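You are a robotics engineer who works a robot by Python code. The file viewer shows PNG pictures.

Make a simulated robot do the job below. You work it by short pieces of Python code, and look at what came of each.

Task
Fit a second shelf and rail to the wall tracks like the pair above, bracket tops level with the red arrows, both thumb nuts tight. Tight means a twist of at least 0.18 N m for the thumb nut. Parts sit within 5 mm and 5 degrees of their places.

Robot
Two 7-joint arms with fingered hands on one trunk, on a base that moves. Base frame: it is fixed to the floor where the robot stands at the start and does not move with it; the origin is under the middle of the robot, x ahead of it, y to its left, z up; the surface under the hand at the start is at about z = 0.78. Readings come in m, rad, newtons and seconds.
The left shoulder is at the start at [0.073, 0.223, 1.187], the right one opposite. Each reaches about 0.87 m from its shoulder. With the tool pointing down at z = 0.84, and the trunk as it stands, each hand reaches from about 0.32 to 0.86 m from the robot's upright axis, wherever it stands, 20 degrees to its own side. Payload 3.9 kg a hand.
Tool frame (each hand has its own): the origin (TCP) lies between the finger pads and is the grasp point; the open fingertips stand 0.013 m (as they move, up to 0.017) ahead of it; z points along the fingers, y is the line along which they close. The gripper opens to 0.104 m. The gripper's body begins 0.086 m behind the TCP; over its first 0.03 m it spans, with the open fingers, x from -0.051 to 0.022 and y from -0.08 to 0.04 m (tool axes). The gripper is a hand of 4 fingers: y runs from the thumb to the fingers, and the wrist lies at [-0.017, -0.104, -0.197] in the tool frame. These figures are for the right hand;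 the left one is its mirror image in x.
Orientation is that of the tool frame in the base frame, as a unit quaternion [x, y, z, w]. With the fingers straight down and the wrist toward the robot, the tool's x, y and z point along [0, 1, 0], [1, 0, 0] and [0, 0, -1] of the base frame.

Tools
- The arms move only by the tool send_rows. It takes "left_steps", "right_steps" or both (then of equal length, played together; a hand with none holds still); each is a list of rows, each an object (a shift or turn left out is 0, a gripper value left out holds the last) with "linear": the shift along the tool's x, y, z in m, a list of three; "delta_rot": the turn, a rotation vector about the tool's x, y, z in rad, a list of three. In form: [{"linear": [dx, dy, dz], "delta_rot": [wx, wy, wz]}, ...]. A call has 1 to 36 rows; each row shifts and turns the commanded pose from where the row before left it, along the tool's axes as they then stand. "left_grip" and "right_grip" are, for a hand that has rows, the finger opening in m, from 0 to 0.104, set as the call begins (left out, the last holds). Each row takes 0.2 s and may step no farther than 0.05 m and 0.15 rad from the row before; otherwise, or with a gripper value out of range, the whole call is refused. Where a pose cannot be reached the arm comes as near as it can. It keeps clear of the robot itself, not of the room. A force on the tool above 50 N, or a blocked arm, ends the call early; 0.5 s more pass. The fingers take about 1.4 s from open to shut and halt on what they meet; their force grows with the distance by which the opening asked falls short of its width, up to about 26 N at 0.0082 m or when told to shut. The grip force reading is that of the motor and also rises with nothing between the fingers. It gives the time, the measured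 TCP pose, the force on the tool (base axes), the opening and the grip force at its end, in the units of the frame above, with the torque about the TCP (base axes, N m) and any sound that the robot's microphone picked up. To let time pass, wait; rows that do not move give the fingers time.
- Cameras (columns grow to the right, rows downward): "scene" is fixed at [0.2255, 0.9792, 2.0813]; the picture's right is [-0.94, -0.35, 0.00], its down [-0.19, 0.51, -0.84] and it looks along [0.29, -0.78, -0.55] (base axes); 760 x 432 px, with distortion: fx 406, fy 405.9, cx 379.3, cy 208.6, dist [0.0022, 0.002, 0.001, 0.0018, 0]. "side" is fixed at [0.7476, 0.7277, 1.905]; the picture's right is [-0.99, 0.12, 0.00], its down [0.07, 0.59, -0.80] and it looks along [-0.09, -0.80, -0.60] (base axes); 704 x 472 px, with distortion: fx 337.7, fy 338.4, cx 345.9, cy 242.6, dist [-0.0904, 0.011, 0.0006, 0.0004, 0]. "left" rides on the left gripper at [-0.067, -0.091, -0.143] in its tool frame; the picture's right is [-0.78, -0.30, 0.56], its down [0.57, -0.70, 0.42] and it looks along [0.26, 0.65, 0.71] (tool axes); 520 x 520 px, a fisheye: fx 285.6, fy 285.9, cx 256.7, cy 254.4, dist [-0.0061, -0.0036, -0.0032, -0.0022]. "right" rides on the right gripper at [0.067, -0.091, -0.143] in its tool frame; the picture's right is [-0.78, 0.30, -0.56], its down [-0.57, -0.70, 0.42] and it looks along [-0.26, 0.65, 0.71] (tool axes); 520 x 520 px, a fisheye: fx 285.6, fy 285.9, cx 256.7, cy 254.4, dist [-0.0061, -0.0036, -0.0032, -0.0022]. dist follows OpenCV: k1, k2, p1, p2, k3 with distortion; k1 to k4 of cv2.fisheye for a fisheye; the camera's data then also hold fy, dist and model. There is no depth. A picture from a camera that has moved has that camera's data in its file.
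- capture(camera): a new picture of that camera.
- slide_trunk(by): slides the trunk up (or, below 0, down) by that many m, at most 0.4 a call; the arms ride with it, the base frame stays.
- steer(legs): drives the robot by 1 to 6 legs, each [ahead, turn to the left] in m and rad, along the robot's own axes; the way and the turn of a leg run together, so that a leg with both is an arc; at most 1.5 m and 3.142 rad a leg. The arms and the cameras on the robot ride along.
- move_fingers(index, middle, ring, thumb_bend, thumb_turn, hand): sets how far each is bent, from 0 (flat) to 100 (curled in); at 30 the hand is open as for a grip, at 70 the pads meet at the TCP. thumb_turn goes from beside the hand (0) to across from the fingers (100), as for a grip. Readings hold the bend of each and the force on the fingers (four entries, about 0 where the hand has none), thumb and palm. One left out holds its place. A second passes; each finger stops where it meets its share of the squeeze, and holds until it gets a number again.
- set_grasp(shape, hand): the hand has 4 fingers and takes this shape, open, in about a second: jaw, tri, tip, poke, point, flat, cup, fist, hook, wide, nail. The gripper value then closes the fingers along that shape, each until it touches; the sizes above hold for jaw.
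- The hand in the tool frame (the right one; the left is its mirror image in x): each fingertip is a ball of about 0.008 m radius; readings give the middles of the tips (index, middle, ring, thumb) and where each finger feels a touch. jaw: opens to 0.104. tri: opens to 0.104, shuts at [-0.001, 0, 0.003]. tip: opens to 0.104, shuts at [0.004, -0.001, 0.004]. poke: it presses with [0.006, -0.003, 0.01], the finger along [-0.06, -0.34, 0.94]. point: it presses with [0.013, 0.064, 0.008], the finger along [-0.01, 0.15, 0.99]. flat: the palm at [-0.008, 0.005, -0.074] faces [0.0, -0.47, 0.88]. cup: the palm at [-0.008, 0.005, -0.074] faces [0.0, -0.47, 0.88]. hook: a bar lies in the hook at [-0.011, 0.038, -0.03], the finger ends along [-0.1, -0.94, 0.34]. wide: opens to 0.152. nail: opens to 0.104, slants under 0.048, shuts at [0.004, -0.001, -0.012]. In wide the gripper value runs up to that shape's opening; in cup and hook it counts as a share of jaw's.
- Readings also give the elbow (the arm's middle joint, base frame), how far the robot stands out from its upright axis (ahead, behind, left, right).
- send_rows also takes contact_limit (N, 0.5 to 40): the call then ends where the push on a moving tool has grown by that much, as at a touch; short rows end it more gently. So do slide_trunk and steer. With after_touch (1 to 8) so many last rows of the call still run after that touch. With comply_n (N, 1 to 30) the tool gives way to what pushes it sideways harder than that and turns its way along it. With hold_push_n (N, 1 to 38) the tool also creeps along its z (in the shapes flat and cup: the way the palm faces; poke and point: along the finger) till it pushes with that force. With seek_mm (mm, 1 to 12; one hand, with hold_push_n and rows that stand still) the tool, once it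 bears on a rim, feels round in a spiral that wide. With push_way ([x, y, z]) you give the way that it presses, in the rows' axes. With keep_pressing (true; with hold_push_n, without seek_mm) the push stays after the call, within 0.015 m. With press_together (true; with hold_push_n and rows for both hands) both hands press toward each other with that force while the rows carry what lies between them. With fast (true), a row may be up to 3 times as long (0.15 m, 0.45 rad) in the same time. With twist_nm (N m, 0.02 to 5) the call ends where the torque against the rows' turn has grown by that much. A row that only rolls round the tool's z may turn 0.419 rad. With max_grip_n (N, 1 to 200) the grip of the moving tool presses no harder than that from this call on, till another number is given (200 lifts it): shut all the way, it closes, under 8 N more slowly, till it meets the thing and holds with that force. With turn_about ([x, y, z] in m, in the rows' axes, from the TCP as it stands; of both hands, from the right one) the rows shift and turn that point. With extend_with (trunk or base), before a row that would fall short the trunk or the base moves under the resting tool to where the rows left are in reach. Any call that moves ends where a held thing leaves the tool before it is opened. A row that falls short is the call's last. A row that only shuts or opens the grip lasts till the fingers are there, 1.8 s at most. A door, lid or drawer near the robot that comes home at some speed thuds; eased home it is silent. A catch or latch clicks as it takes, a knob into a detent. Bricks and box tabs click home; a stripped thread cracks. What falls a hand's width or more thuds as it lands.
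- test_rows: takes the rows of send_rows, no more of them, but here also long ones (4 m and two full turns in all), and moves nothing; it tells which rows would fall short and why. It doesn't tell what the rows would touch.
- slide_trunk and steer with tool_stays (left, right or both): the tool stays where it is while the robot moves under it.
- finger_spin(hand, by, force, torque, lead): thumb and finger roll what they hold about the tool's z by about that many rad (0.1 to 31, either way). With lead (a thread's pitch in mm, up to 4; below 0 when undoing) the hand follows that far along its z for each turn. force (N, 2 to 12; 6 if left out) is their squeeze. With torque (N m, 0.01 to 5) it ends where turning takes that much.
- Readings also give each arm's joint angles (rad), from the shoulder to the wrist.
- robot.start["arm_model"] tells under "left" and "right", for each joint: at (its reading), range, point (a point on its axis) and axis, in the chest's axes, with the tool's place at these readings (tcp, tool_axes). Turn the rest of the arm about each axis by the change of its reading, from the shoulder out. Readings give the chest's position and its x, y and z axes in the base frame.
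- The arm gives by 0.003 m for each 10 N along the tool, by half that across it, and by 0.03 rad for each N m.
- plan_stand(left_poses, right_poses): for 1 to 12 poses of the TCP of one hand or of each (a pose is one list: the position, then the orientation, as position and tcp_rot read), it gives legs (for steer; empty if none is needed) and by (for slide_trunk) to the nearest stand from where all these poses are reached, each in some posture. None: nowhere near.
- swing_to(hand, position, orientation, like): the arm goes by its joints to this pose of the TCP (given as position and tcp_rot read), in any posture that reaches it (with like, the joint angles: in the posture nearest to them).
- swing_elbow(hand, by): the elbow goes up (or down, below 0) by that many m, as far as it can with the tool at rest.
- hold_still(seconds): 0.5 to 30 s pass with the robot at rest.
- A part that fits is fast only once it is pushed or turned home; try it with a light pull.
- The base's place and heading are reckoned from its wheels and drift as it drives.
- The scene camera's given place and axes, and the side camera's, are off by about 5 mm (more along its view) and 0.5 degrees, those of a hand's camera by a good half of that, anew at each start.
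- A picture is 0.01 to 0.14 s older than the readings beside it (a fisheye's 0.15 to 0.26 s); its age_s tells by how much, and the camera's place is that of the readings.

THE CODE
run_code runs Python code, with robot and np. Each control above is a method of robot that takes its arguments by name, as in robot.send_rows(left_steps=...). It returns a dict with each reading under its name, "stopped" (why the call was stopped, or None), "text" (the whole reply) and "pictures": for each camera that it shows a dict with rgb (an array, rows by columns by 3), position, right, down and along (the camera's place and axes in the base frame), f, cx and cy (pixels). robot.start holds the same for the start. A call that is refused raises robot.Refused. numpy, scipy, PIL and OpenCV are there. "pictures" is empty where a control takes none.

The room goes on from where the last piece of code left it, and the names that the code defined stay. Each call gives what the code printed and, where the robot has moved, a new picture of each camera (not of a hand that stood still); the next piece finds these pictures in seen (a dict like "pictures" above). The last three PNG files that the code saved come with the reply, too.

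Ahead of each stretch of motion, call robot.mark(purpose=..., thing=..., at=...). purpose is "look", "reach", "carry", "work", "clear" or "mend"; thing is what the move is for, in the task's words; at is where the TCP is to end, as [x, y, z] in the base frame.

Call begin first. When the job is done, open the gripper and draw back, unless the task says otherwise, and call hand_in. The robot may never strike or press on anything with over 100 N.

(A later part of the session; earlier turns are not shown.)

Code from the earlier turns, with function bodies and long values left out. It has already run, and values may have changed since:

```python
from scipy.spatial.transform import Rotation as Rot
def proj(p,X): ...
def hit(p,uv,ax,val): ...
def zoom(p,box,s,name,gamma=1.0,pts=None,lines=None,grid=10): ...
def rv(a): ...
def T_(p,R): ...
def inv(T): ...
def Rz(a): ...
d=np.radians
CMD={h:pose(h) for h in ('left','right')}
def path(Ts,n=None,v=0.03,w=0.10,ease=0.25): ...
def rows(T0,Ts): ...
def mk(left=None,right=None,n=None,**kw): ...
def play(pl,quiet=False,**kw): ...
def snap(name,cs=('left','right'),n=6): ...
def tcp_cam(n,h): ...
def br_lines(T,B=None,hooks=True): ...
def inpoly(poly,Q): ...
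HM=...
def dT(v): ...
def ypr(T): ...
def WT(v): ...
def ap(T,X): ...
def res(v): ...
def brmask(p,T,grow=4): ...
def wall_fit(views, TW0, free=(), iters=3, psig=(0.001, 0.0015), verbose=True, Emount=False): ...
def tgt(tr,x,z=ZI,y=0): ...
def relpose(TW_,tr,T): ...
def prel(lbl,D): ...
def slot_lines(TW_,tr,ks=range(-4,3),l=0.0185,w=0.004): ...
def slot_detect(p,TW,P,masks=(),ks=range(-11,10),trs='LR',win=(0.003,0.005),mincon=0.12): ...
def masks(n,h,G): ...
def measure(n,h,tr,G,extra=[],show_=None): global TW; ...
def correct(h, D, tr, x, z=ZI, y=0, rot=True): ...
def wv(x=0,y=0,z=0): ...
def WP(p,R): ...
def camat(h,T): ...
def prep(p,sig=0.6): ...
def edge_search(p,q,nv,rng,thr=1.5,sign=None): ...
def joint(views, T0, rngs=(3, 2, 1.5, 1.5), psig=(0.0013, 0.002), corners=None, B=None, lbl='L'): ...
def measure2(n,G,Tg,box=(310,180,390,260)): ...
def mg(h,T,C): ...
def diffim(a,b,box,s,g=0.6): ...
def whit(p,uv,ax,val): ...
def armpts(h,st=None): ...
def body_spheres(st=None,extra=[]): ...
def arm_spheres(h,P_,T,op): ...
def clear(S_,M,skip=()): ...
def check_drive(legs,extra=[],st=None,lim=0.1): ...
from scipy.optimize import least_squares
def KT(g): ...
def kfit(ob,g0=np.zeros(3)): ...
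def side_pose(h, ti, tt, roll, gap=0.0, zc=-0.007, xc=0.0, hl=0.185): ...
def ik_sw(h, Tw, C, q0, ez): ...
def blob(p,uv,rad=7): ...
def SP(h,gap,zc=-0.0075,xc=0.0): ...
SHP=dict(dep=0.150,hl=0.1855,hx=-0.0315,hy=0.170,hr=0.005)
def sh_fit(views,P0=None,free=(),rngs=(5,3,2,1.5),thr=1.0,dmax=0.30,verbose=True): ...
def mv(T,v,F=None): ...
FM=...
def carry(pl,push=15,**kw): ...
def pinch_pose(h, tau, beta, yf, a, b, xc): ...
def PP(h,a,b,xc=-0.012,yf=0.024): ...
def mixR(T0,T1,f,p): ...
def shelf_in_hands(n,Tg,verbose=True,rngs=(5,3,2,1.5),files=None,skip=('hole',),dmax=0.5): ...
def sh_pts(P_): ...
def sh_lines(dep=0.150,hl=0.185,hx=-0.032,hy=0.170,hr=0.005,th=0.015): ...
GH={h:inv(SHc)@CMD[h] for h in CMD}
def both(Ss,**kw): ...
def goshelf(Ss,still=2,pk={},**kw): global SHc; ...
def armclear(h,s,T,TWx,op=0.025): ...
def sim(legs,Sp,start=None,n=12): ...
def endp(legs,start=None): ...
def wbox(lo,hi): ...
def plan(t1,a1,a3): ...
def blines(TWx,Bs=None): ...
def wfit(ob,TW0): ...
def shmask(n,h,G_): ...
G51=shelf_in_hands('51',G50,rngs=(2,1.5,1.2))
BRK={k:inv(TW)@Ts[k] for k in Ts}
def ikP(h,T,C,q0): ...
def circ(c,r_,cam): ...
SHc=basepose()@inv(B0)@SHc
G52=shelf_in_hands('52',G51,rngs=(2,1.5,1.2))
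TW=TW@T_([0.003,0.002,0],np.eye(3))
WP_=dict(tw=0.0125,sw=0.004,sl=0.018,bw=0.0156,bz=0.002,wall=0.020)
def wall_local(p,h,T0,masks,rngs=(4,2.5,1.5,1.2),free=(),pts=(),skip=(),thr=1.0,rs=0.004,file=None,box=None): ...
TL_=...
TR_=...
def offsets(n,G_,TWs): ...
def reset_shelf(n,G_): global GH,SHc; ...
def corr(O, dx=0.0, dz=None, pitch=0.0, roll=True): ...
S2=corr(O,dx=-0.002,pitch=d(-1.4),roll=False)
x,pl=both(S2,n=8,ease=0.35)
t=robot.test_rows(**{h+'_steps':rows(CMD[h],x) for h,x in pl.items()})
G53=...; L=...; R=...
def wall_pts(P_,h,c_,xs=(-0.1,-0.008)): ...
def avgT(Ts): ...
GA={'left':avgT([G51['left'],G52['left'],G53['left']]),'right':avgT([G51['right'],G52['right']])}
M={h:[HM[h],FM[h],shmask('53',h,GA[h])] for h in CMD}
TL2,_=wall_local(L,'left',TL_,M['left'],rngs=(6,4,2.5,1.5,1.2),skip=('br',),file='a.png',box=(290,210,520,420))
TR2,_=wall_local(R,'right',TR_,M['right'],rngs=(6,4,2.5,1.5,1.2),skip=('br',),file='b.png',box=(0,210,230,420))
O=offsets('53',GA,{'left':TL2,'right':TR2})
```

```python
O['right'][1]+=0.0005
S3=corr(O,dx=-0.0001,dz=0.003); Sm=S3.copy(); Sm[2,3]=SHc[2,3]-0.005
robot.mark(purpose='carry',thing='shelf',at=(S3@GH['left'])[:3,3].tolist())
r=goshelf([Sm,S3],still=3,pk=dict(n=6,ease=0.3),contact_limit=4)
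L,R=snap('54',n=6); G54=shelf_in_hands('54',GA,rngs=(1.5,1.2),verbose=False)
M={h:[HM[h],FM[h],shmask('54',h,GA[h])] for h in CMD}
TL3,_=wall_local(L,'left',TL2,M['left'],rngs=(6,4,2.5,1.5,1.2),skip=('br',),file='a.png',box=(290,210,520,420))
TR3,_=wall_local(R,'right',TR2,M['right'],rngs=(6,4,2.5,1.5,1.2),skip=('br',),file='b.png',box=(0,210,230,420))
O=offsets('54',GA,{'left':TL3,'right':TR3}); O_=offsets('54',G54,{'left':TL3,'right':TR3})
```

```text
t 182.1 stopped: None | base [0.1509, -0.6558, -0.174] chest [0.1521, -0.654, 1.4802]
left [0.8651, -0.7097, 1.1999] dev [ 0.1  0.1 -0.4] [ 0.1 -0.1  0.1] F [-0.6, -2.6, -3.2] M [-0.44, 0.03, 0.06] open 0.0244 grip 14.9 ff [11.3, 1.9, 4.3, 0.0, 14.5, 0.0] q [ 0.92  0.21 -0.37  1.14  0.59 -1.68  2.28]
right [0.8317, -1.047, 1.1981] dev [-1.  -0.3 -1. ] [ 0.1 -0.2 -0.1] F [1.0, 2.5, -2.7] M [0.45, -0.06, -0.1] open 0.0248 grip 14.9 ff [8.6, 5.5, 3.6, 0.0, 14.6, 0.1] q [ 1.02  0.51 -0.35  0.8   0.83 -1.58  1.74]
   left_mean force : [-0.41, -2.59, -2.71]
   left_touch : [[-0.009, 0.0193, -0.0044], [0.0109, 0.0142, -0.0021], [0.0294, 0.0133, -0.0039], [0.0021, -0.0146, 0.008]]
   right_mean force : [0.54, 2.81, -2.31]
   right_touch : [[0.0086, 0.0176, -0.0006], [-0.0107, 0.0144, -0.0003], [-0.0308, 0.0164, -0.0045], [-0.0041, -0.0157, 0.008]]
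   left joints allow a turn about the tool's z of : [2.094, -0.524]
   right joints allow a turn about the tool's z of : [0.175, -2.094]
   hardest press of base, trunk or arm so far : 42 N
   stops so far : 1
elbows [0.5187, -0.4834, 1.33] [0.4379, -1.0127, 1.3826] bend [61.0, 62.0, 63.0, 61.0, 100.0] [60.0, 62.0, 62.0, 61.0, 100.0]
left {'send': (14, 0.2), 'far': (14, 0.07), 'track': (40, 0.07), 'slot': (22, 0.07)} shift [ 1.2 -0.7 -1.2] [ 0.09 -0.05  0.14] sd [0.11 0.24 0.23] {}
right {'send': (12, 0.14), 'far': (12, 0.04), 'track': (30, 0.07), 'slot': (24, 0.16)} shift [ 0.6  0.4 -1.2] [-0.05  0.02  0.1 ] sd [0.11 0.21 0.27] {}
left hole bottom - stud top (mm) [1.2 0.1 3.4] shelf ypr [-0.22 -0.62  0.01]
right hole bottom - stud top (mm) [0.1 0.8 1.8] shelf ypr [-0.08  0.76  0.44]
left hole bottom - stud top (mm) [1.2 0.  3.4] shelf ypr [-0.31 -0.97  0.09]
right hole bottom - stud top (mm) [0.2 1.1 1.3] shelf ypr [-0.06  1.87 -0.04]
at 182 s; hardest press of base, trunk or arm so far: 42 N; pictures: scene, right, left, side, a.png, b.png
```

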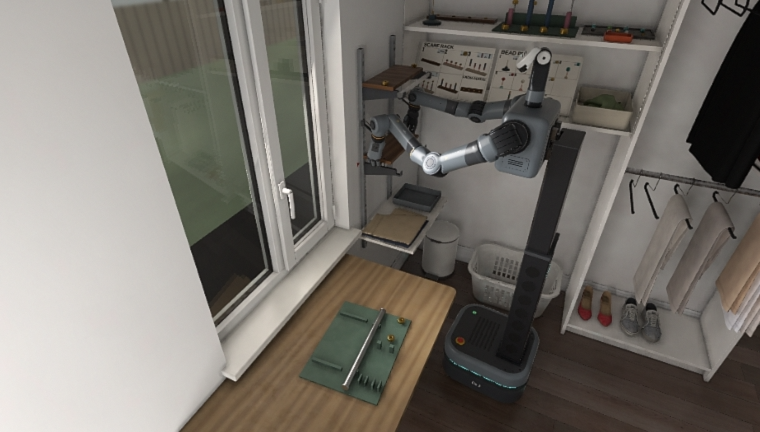

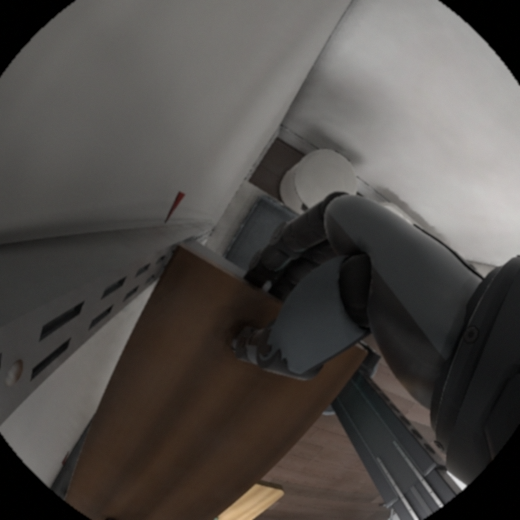

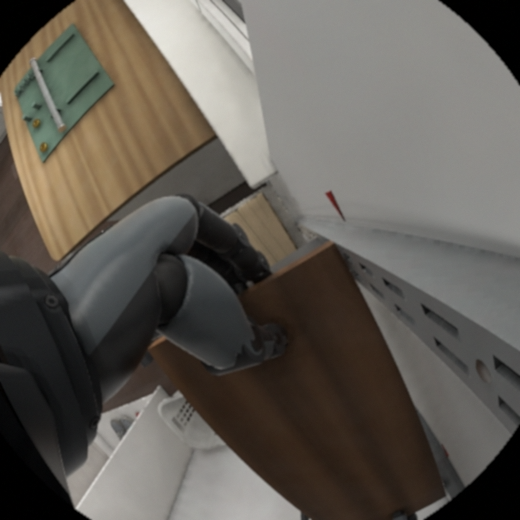

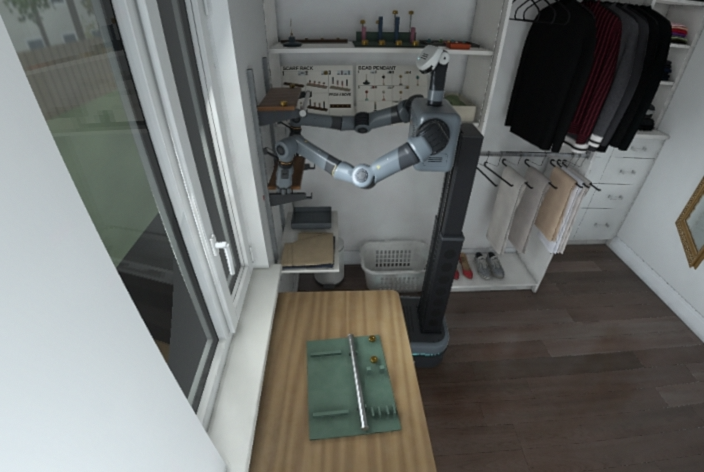

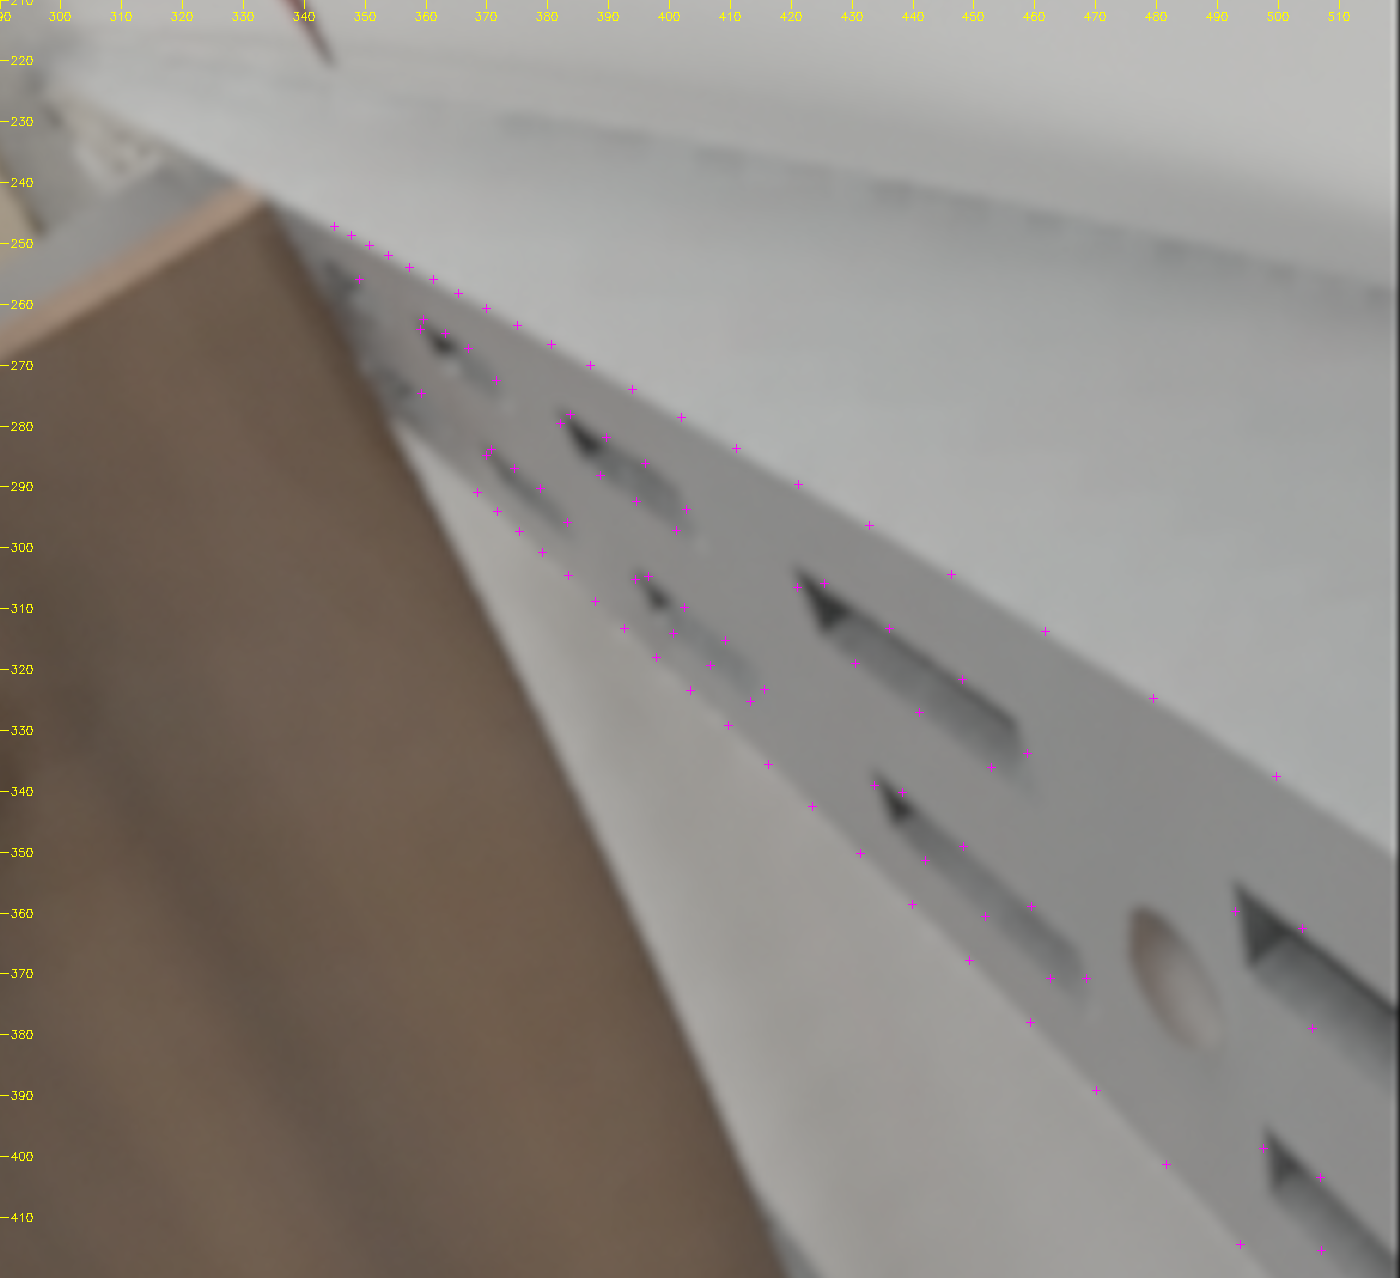

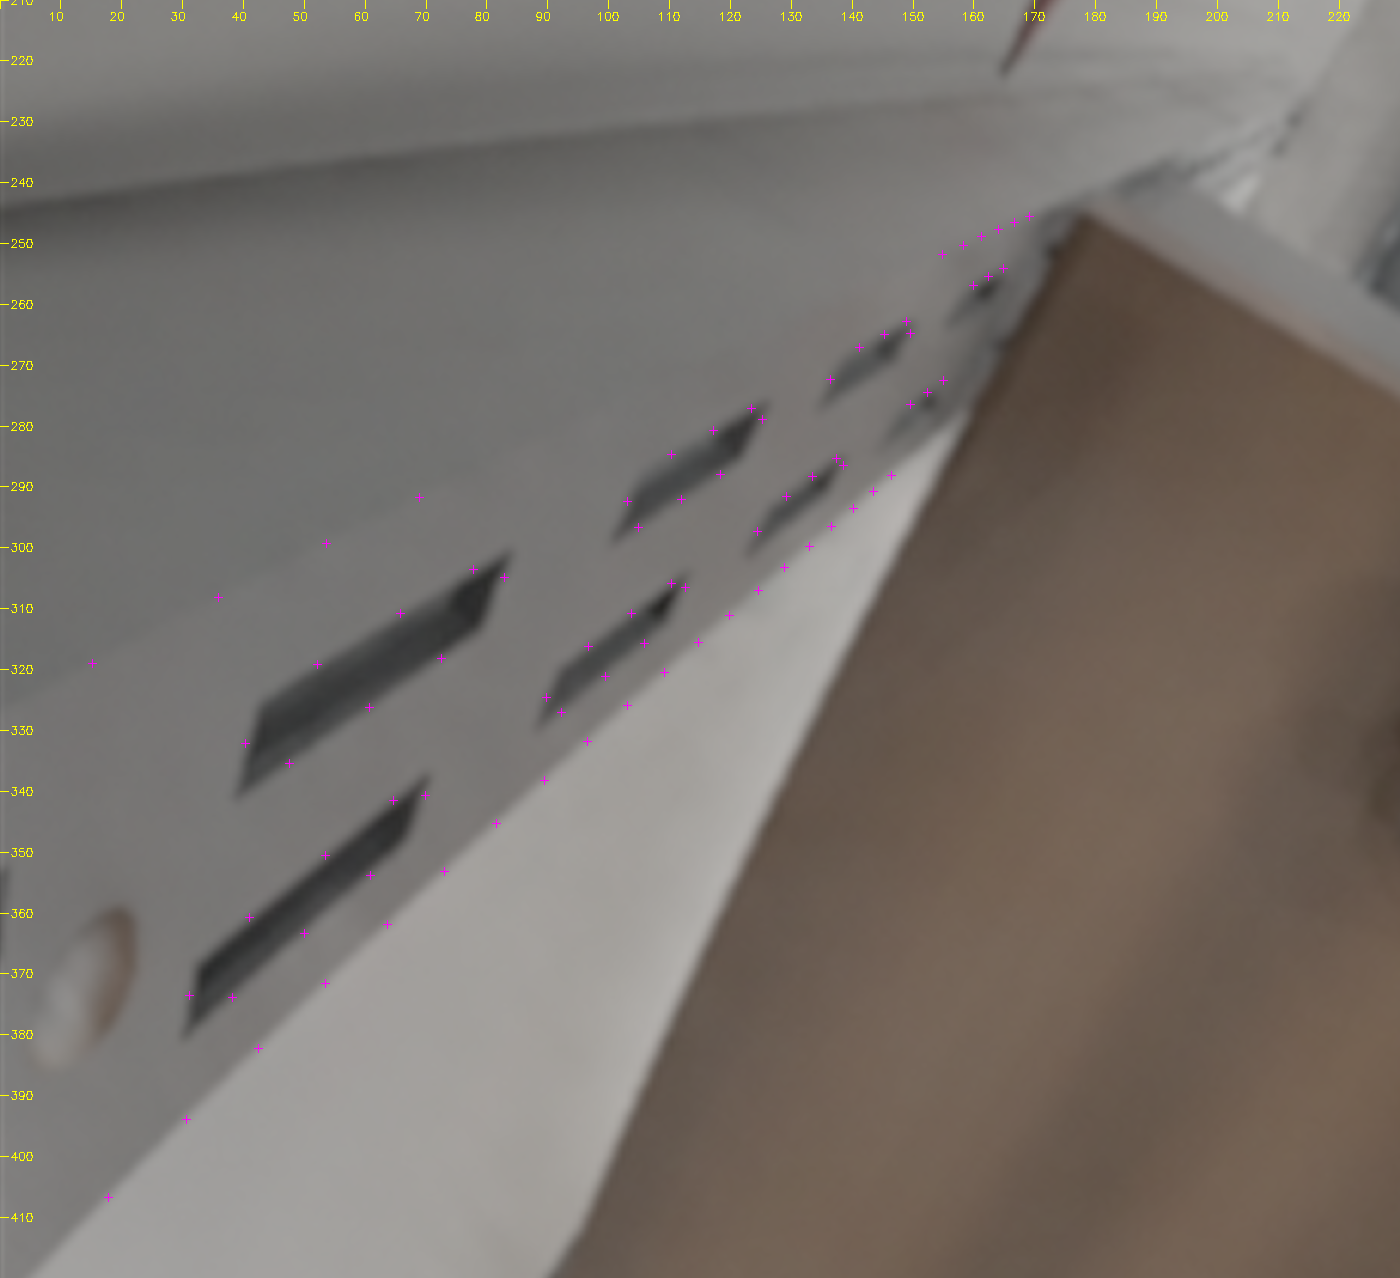

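```python
O['right'][1]+=0.0005
Sa=corr(O,dx=-0.0002,dz=0.001); S4=corr(O,dx=-0.0002,dz=-0.008)
robot.mark(purpose='carry',thing='shelf',at=(S4@GH['left'])[:3,3].tolist())
x=[Sa]+path([Sa,S4],n=4,ease=0); pl={h:[T@GH[h] for T in x+[x[-1]]*3] for h in GH}
r=play(pl,contact_limit=3); SHc=S4
L,R=snap('55',n=6)
M={h:[HM[h],FM[h],shmask('55',h,GA[h])] for h in CMD}
TL4,_=wall_local(L,'left',TL3,M['left'],rngs=(6,4,2.5,1.5,1.2),skip=('br',))
TR4,_=wall_local(R,'right',TR3,M['right'],rngs=(6,4,2.5,1.5,1.2),skip=('br',))
G55=shelf_in_hands('55',GA,rngs=(1.5,1.2)); O=offsets('55',GA,{'left':TL4,'right':TR4})
```

```text
t 183.9 stopped: None | base [0.151, -0.6558, -0.174] chest [0.1521, -0.6541, 1.4802]
left [0.8647, -0.711, 1.1871] dev [ 1.2 -0.9 -1.8] [0.1 0.3 0.2] F [-0.3, -0.8, -2.2] M [-0.48, -0.04, 0.07] open 0.0244 grip 14.8 ff [11.2, 1.7, 4.2, 0.1, 14.0, 0.0] q [ 0.9   0.2  -0.37  1.13  0.59 -1.66  2.28]
right [0.8325, -1.0468, 1.1893] dev [ 0.1  0.4 -0. ] [0.2 0.1 0.1] F [0.5, 0.1, -2.4] M [0.54, -0.09, -0.1] open 0.0248 grip 14.8 ff [9.1, 5.7, 3.5, 0.0, 15.5, 0.0] q [ 1.01  0.5  -0.35  0.8   0.82 -1.57  1.73]
   left_mean force : [-0.51, -1.05, -2.74]
   left_touch : [[-0.0083, 0.0192, -0.004], [0.0111, 0.0134, -0.0022], [0.0298, 0.0137, -0.0044], [0.0006, -0.0147, 0.0075]]
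   right_mean force : [0.23, 0.88, -2.82]
   right_touch : [[0.0087, 0.0187, -0.0008], [-0.0105, 0.0152, -0.0012], [-0.0308, 0.0162, -0.0053], [-0.0045, -0.0156, 0.0095]]
   left joints allow a turn about the tool's z of : [2.094, -0.524]
   right joints allow a turn about the tool's z of : [0.175, -2.094]
   hardest press of base, trunk or arm so far : 42 N
   stops so far : 1
left {'send': (5, 0.62), 'far': (3, 0.31), 'track': (35, 0.12), 'slot': (9, 0.49)} shift [-1.5 -0.9 -8.8] [0.1  2.96 3.87] sd [0.24 0.38 0.4 ] {}
right {'send': (11, 0.12), 'far': (12, 0.09), 'track': (35, 0.04), 'slot': (24, 0.13)} shift [0.1 1.1 0.6] [-0.09 -0.   -0.08] sd [0.1  0.18 0.24] {}
fit n [{np.str_('end'): 30, np.str_('hole'): 0, np.str_('frontb'): 0, np.str_('backb'): 0, np.str_('endb'): 14, np.str_('back'): 68, np.str_('front'): 47}] med 0.05 {}
left shelf [ 0.8359 -0.88    1.1934] [-4.99 -0.89 -0.14] TCP in shelf [ 12.  170.5  -5.1] tips [[21.2, 181.8, -21.3], [2.2, 179.7, -22.1], [-18.3, 179.5, -20.1], [11.6, 156.1, 6.3]]
fit n [{np.str_('end'): 15, np.str_('hole'): 0, np.str_('frontb'): 0, np.str_('backb'): 0, np.str_('endb'): 12, np.str_('back'): 55, np.str_('front'): 41}] med 0.11 {}
right shelf [ 0.8364 -0.8739  1.1949] [-5.18 -1.8   0.32] TCP in shelf [  12.2 -172.5   -6.8] tips [[20.9, -185.9, -24.0], [1.7, -183.9, -22.5], [-18.9, -183.4, -23.1], [10.9, -157.5, 3.8]]
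left hole bottom - stud top (mm) [-0.5 -2.6 -3.6] shelf ypr [-0.02 -3.32 -4.28]
right hole bottom - stud top (mm) [-1.1 -0.4 -8.3] shelf ypr [-0.22  0.8   0.18]
at 184 s; hardest press of base, trunk or arm so far: 42 N; pictures: scene, right, left, side
```

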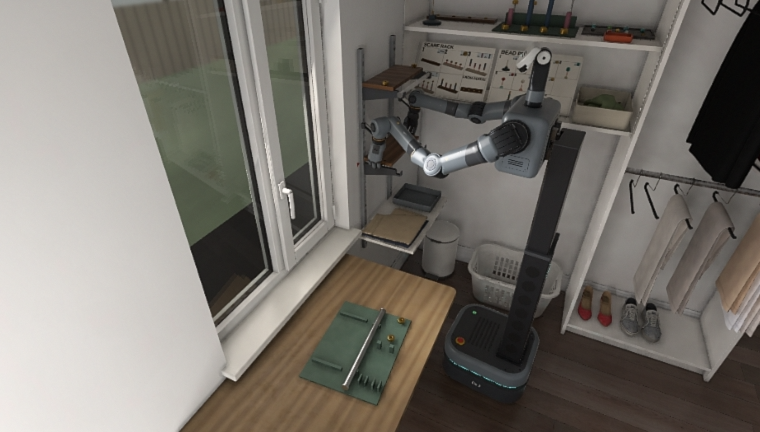

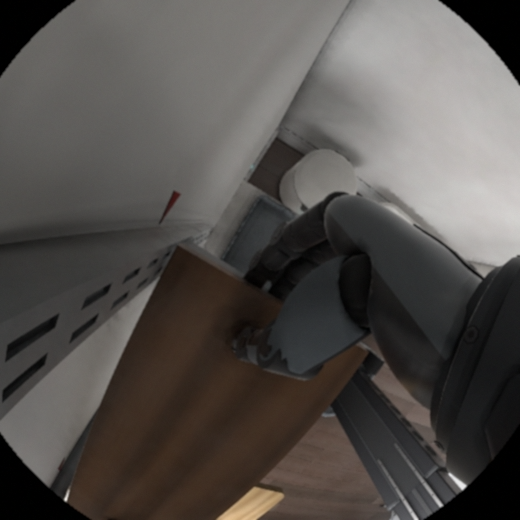

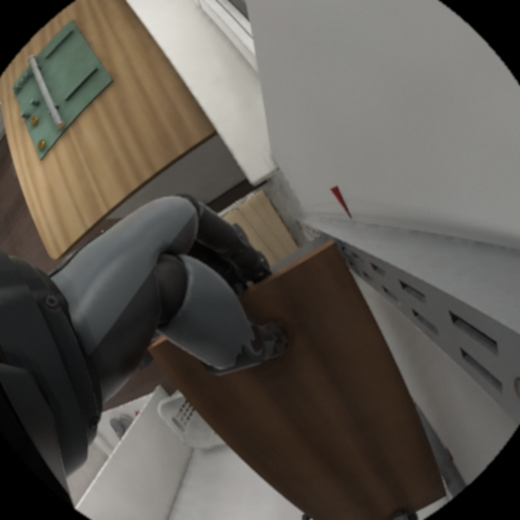

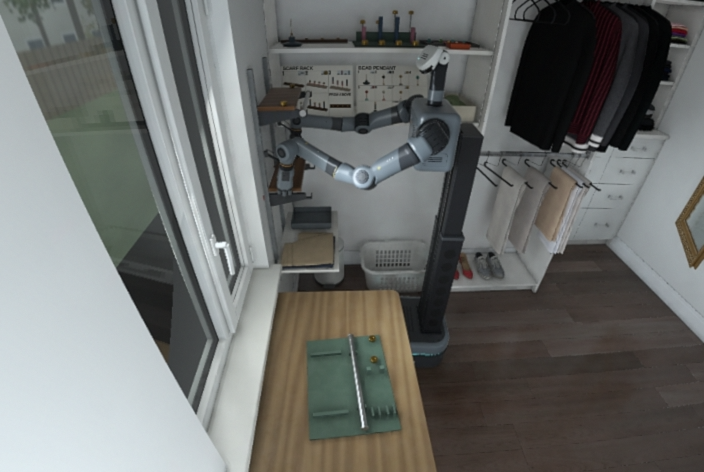

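```python
def wm(h,v): return mv(CMD[h],v,TW)
tl=[wm('left',[0,0.003,0.0018]),wm('left',[0,0.0072,0.0018])]; tr=[wm('right',[0,-0.001,0.0008]),wm('right',[0,-0.0035,0.0008])]
robot.mark(purpose='carry',thing='shelf',at=wm('left',[0,0.008,-0.013])[:3,3].tolist())
pl={'left':[wm('left',[0,0,0.001])]+tl+[tl[-1]]*2,'right':[CMD['right']]+tr+[tr[-1]]*2}
r=play(pl,left_grip=0.030,right_grip=0.030)
L,R=snap('56',n=4)
Tg={h:inv(tcp_cam('55',h)@inv(GA[h]))@tcp_cam('56',h) for h in CMD}
G56=shelf_in_hands('56',Tg,rngs=(2.5,1.5,1.2),files=('a.png','b.png'))
```

```text
t 185.8 stopped: None | base [0.1509, -0.6558, -0.174] chest [0.1528, -0.6531, 1.4804]
left [0.864, -0.6995, 1.1901] dev [-0.2  3.5 -0.6] [-0.   0.2  0.1] F [0.1, 1.7, -1.2] M [0.01, 0.02, -0.08] open 0.0299 grip 0.1 ff [0.0, 0.2, 1.7, 0.1, 0.0, 0.0] q [ 0.89  0.22 -0.36  1.15  0.59 -1.68  2.26]
right [0.8312, -1.0497, 1.1901] dev [-0.8  0.9 -0. ] [ 0.2 -0.1  0.1] F [-0.3, -0.6, -3.0] M [0.0, -0.02, 0.01] open 0.0306 grip 0.1 ff [1.3, 1.1, 0.5, 0.1, 0.1, 0.1] q [ 1.01  0.51 -0.35  0.79  0.82 -1.57  1.72]
   left_mean force : [0.07, 1.92, -0.36]
   left_touch : [None, None, [0.0354, 0.0186, 0.0078], None]
   right_mean force : [0.26, -0.14, -2.62]
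   right_touch : [[0.0096, 0.0198, -0.0006], [-0.0098, 0.0157, -0.0019], [-0.0313, 0.0168, -0.0052], None]
   left joints allow a turn about the tool's z of : [2.094, -0.524]
   right joints allow a turn about the tool's z of : [0.175, -2.094]
   hardest press of base, trunk or arm so far : 42 N
   stops so far : 1
fit n [{np.str_('end'): 6, np.str_('hole'): 0, np.str_('frontb'): 0, np.str_('backb'): 0, np.str_('endb'): 18, np.str_('back'): 65, np.str_('front'): 10}] med 0.1 {}
left shelf [ 0.8362 -0.8799  1.1952] [-4.83 -1.84  0.15] TCP in shelf [ 13.  182.1  -5.1] tips [[23.3, 195.6, -24.4], [1.7, 194.9, -23.1], [-18.0, 193.2, -22.6], [13.3, 166.2, 8.9]]
fit n [{np.str_('end'): 1, np.str_('hole'): 0, np.str_('frontb'): 0, np.str_('backb'): 0, np.str_('endb'): 15, np.str_('back'): 65, np.str_('front'): 45}] med 0.11 {}
right shelf [ 0.8371 -0.8726  1.1853] [-5.31 -0.34 -2.58] TCP in shelf [  11.8 -176.1   -4.2] tips [[21.7, -189.3, -23.2], [1.5, -187.7, -23.5], [-17.7, -187.7, -23.5], [12.6, -160.8, 8.7]]
at 186 s; hardest press of base, trunk or arm so far: 42 N; pictures: scene, right, left, side, a.png, b.png
```

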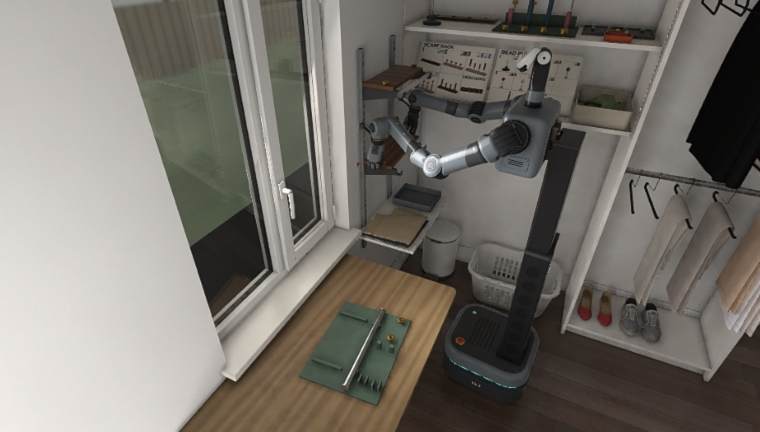

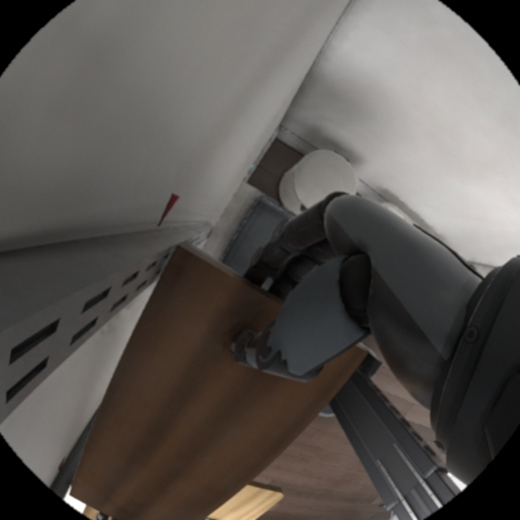

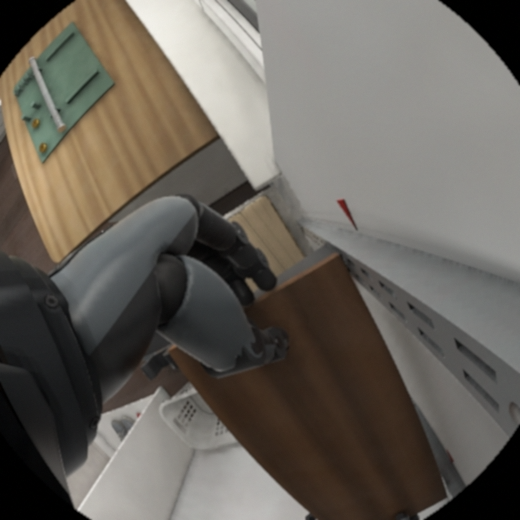

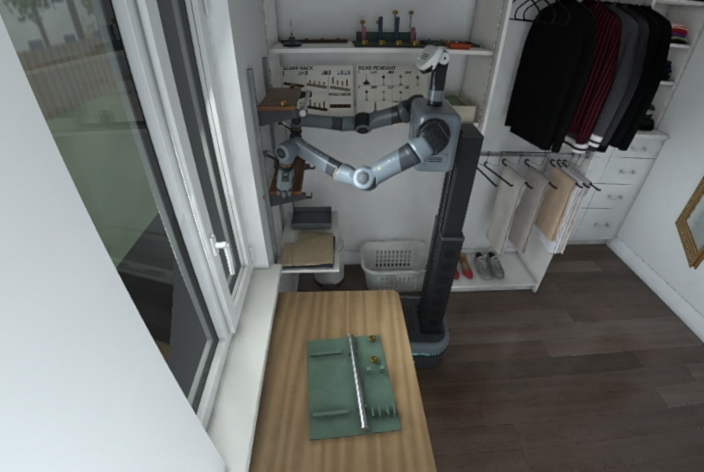

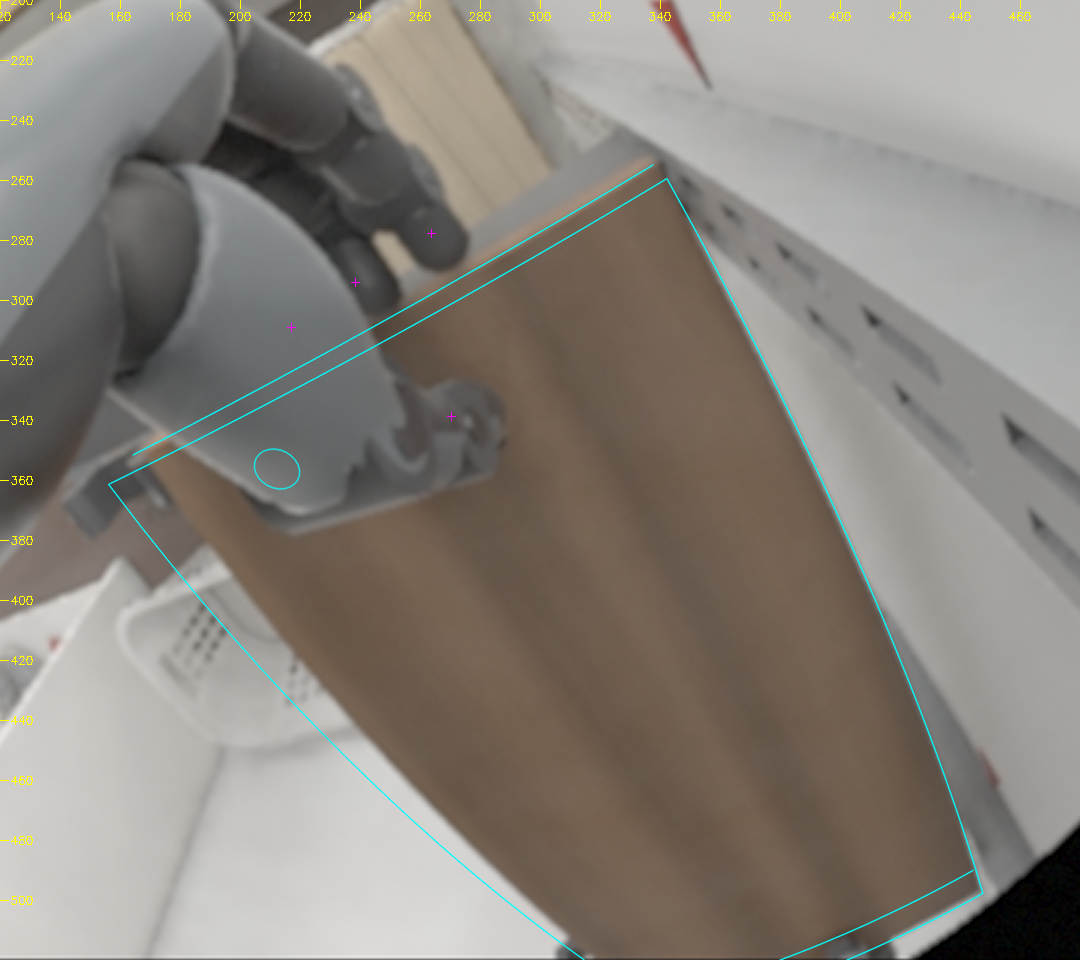

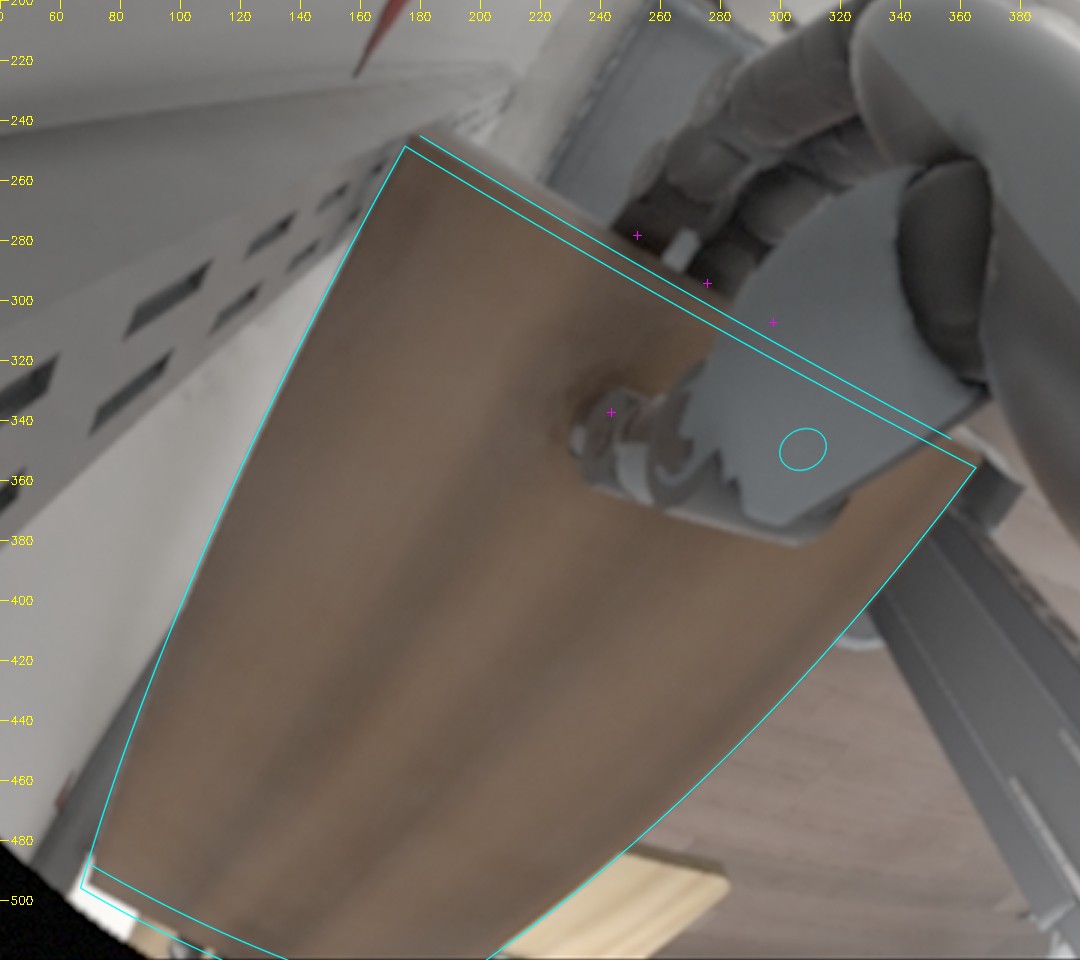

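```python
rs=[wm('right',v) for v in([0,-0.0015,-0.001],[0,-0.0025,-0.004],[0,-0.0025,-0.008],[0,-0.0025,-0.012],[0,-0.004,-0.015],[0,-0.010,-0.015],[0,-0.016,-0.012])]
ls=[wm('left',v) for v in([0,0.001,0],[0,0.003,0],[0,0.005,0.001],[0,0.007,0.002],[0,0.009,0.003],[0,0.011,0.004],[0,0.013,0.005])]
robot.mark(purpose='carry',thing='shelf',at=rs[4][:3,3].tolist())
r=play({'left':ls+[ls[-1]]*2,'right':rs+[rs[-1]]*2},contact_limit=7)
L,R=snap('57',n=6)
Sg={'left':TL3@T_([-0.0767,-0.17,0.018],np.eye(3)),'right':TR4@T_([-0.0767,-0.17,0.018],np.eye(3))}
G57=shelf_in_hands('57',{h:inv(Sg[h])@tcp_cam('57',h) for h in CMD},rngs=(4,2.5,1.5,1.2),files=('a.png','b.png'))
for h in CMD: X=inv(TW)@tcp_cam('57',h)@inv(G57[h]); print(h,(X[:3,3]*1e3).round(1),ypr(X))
```

```text
t 188.5 stopped: None | base [0.1509, -0.6558, -0.174] chest [0.1525, -0.6538, 1.4805]
left [0.8662, -0.6899, 1.1962] dev [0.8 0.1 0.5] [0.1 0.3 0.2] F [0.1, -0.7, -0.6] M [0.0, 0.01, 0.03] open 0.0296 grip 0.0 ff [0.0, 0.1, 0.1, 0.0, 0.1, 0.0] q [ 0.88  0.23 -0.35  1.17  0.6  -1.69  2.25]
right [0.829, -1.0663, 1.1795] dev [-1.6  0.3  1.4] [ 0.2 -0.   0.2] F [-0.3, 0.5, 0.7] M [0.03, 0.03, -0.04] open 0.0284 grip 0.1 ff [0.0, 0.0, 0.1, 0.1, 0.0, 0.0] q [ 1.04  0.51 -0.36  0.69  0.83 -1.52  1.67]
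   left_mean force : [0.07, -0.09, 0.04]
   right_mean force : [-0.06, 0.05, -0.28]
   left joints allow a turn about the tool's z of : [1.92, -0.524]
   right joints allow a turn about the tool's z of : [0.0, -1.92]
   hardest press of base, trunk or arm so far : 42 N
   stops so far : 1
fit n [{np.str_('end'): 42, np.str_('hole'): 0, np.str_('frontb'): 0, np.str_('backb'): 0, np.str_('endb'): 18, np.str_('back'): 67, np.str_('front'): 54}] med 0.07 {}
left shelf [ 0.8378 -0.8794  1.1746] [-5.4  -0.56 -0.11] TCP in shelf [ 10.6 191.9  21.1] tips [[21.2, 205.5, 2.2], [0.6, 202.9, 1.8], [-19.3, 204.3, 1.1], [10.1, 173.4, 36.1]]
fit n [{np.str_('end'): 0, np.str_('hole'): 0, np.str_('frontb'): 0, np.str_('backb'): 0, np.str_('endb'): 16, np.str_('back'): 55, np.str_('front'): 40}] med 0.09 {}
right shelf [ 0.8364 -0.8722  1.1761] [-5.53 -0.94  0.28] TCP in shelf [  12.7 -195.4    2. ] tips [[22.5, -210.2, -15.9], [1.8, -208.4, -17.6], [-17.5, -208.8, -17.3], [11.6, -176.1, 16.8]]
left [ -77.  -173.9   16.7] [-0.24 -0.56 -0.11]
right [ -79.  -166.8   18.1] [-0.36 -0.94  0.28]
at 189 s; hardest press of base, trunk or arm so far: 42 N; pictures: scene, right, left, side, a.png, b.png
```

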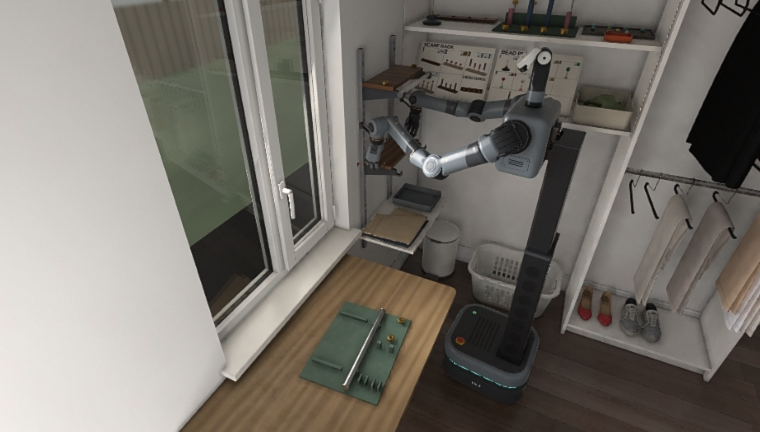

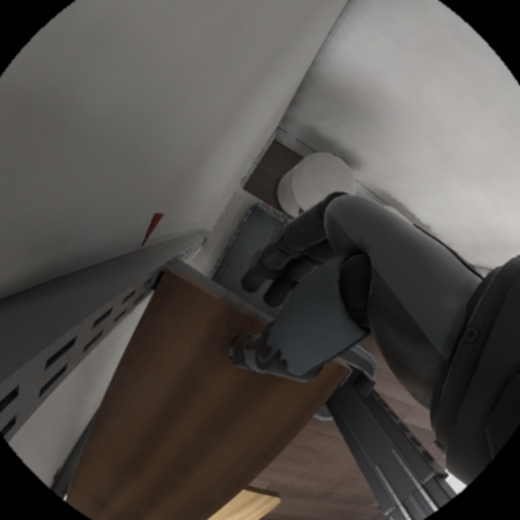

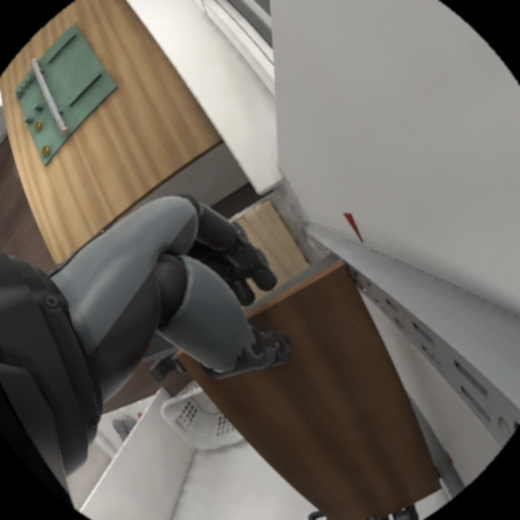

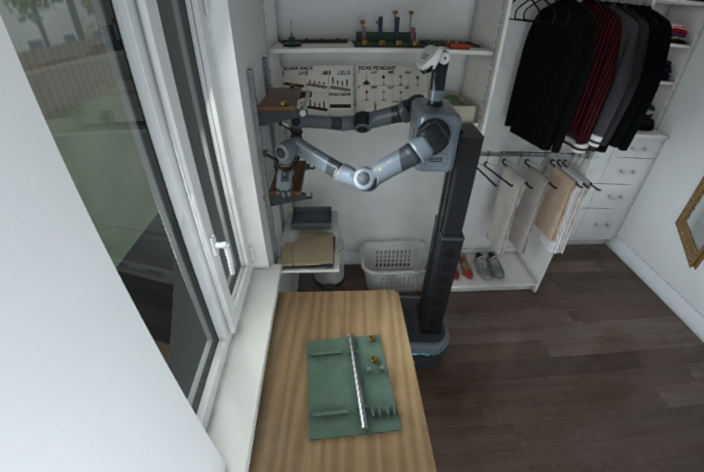

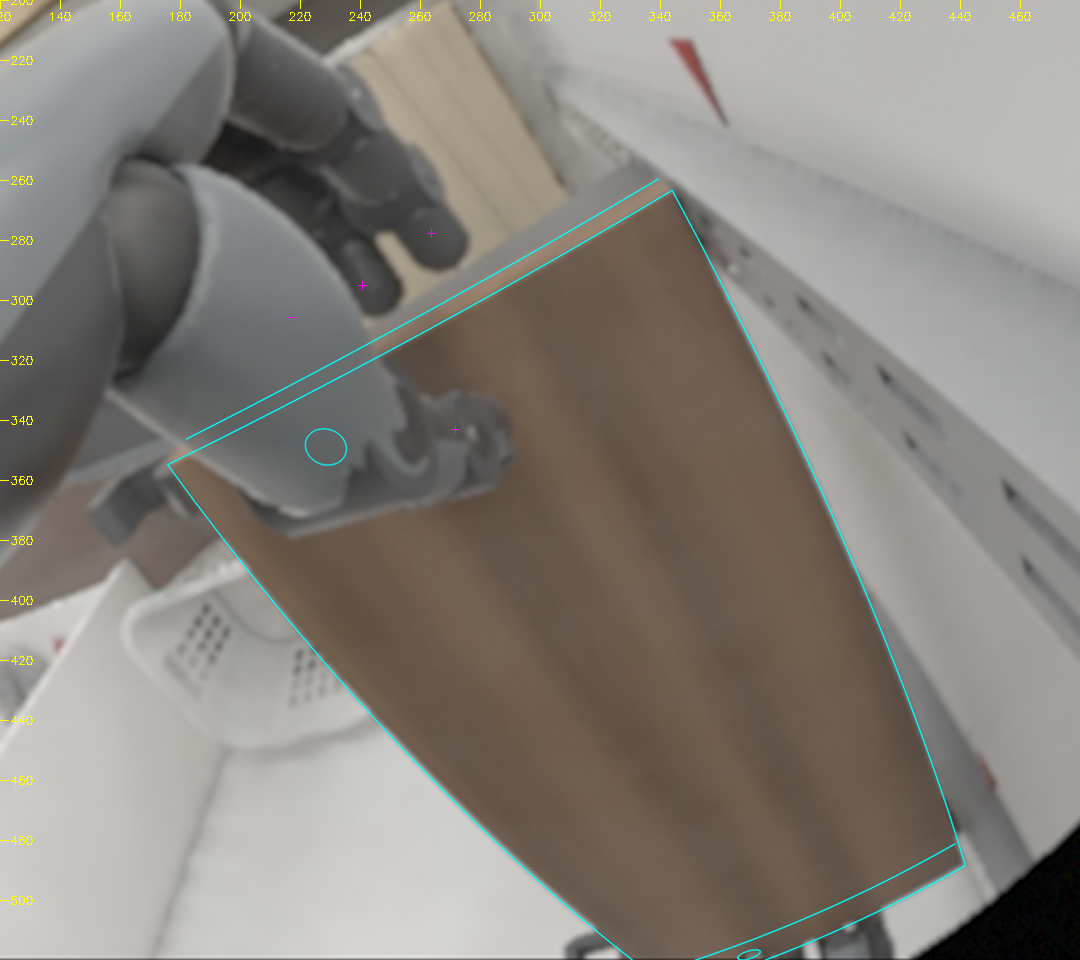

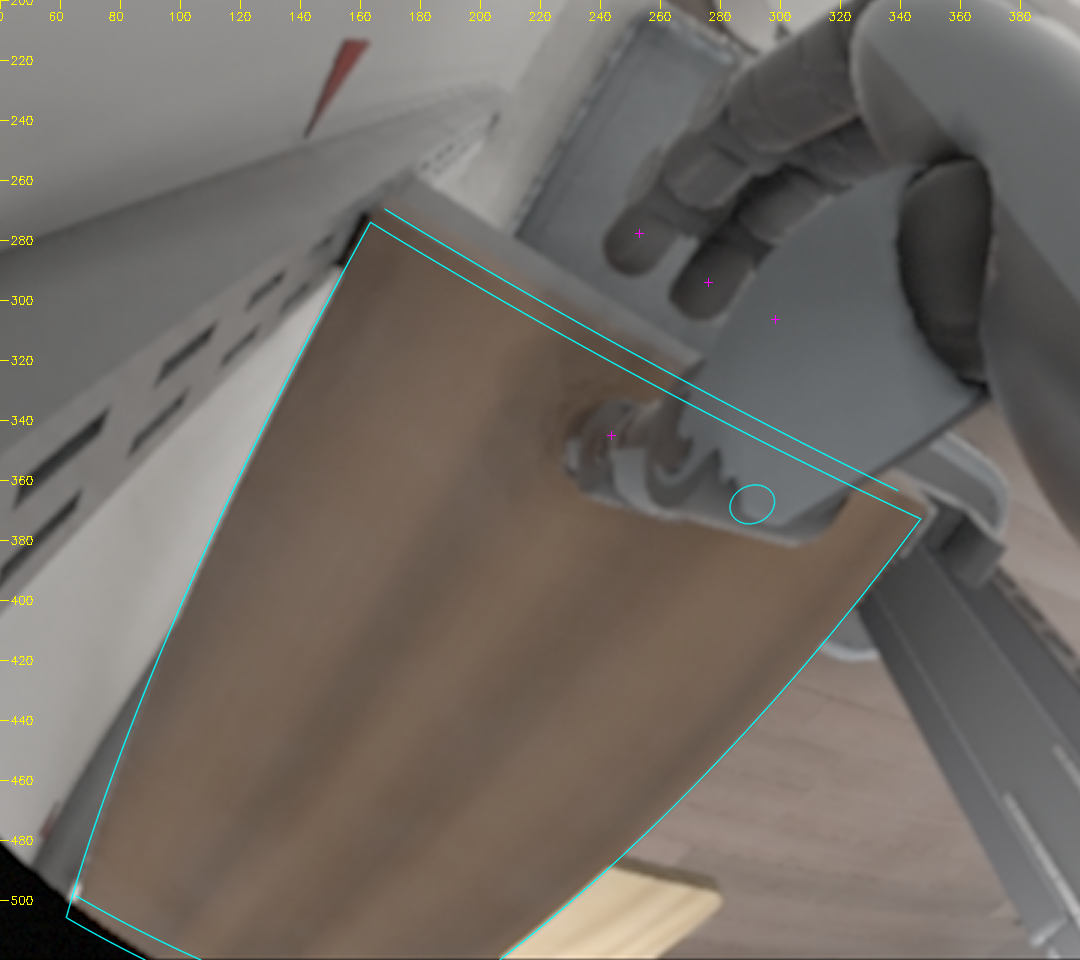

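```python
TW=avgT([TL3,TR4]); TW=T_(TW[:3,3],Rz(d(ypr(TW)[0]))); print(TW[:3,3],ypr(TW))
tl=[wm('left',[-0.005,0.002,0.018]),wm('left',[-0.055,0.0,0.028])]; tr=[wm('right',[-0.002,0.0,0.035]),wm('right',[-0.055,0.03,0.045])]
robot.mark(purpose='clear',thing='shelf',at=tl[-1][:3,3].tolist())
pl=mk(left=tl,right=tr,n=6,ease=0.25)
for h in pl: pl[h]+=[pl[h][-1]]*2
r=play(pl); print('right elbow',ap(inv(TW),[r['right_elbow']]))
L,R=snap('58',n=6)
P=ap(TW,[[-0.1087,0,0.027],[-0.1087,-0.34,0.027]])
zoom(L,(200,200,400,400),5,'a.png',0.5,pts=P,grid=20); zoom(R,(120,170,320,370),5,'b.png',0.5,pts=P,grid=20)
```

```text
[ 0.9292 -0.7129  1.1563] [-4.87  0.    0.  ]
t 190.3 stopped: None | base [0.151, -0.6558, -0.174] chest [0.1521, -0.6535, 1.4806]
left [0.8097, -0.6848, 1.2248] dev [-0.9  0.5  1.1] [-0.  -0.   0.1] F [0.4, 0.3, 0.2] M [0.01, -0.02, 0.01] open 0.0297 grip 0.1 ff [0.0, 0.1, 0.0, 0.1, 0.0, 0.1] q [ 0.73  0.24 -0.33  1.52  0.57 -1.87  2.36]
right [0.7778, -1.0331, 1.2217] dev [-0.5 -1.1 -1.4] [ 0.2 -0.   0.2] F [-1.3, 0.1, -0.5] M [-0.01, -0.01, -0.02] open 0.0284 grip 0.1 ff [0.0, 0.0, 0.0, 0.1, 0.0, 0.0] q [ 0.77  0.59 -0.25  1.3   0.82 -1.78  1.89]
   left_mean force : [0.15, -0.07, 0.42]
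   right_mean force : [-0.13, 0.31, 0.49]
   left joints allow a turn about the tool's z of : [4.712, -0.698]
   right joints allow a turn about the tool's z of : [0.698, -2.618]
   hardest press of base, trunk or arm so far : 42 N
   stops so far : 1
right elbow [[-0.5114 -0.3811  0.1823]]
at 190 s; hardest press of base, trunk or arm so far: 42 N; pictures: scene, right, left, side, a.png, b.png
```

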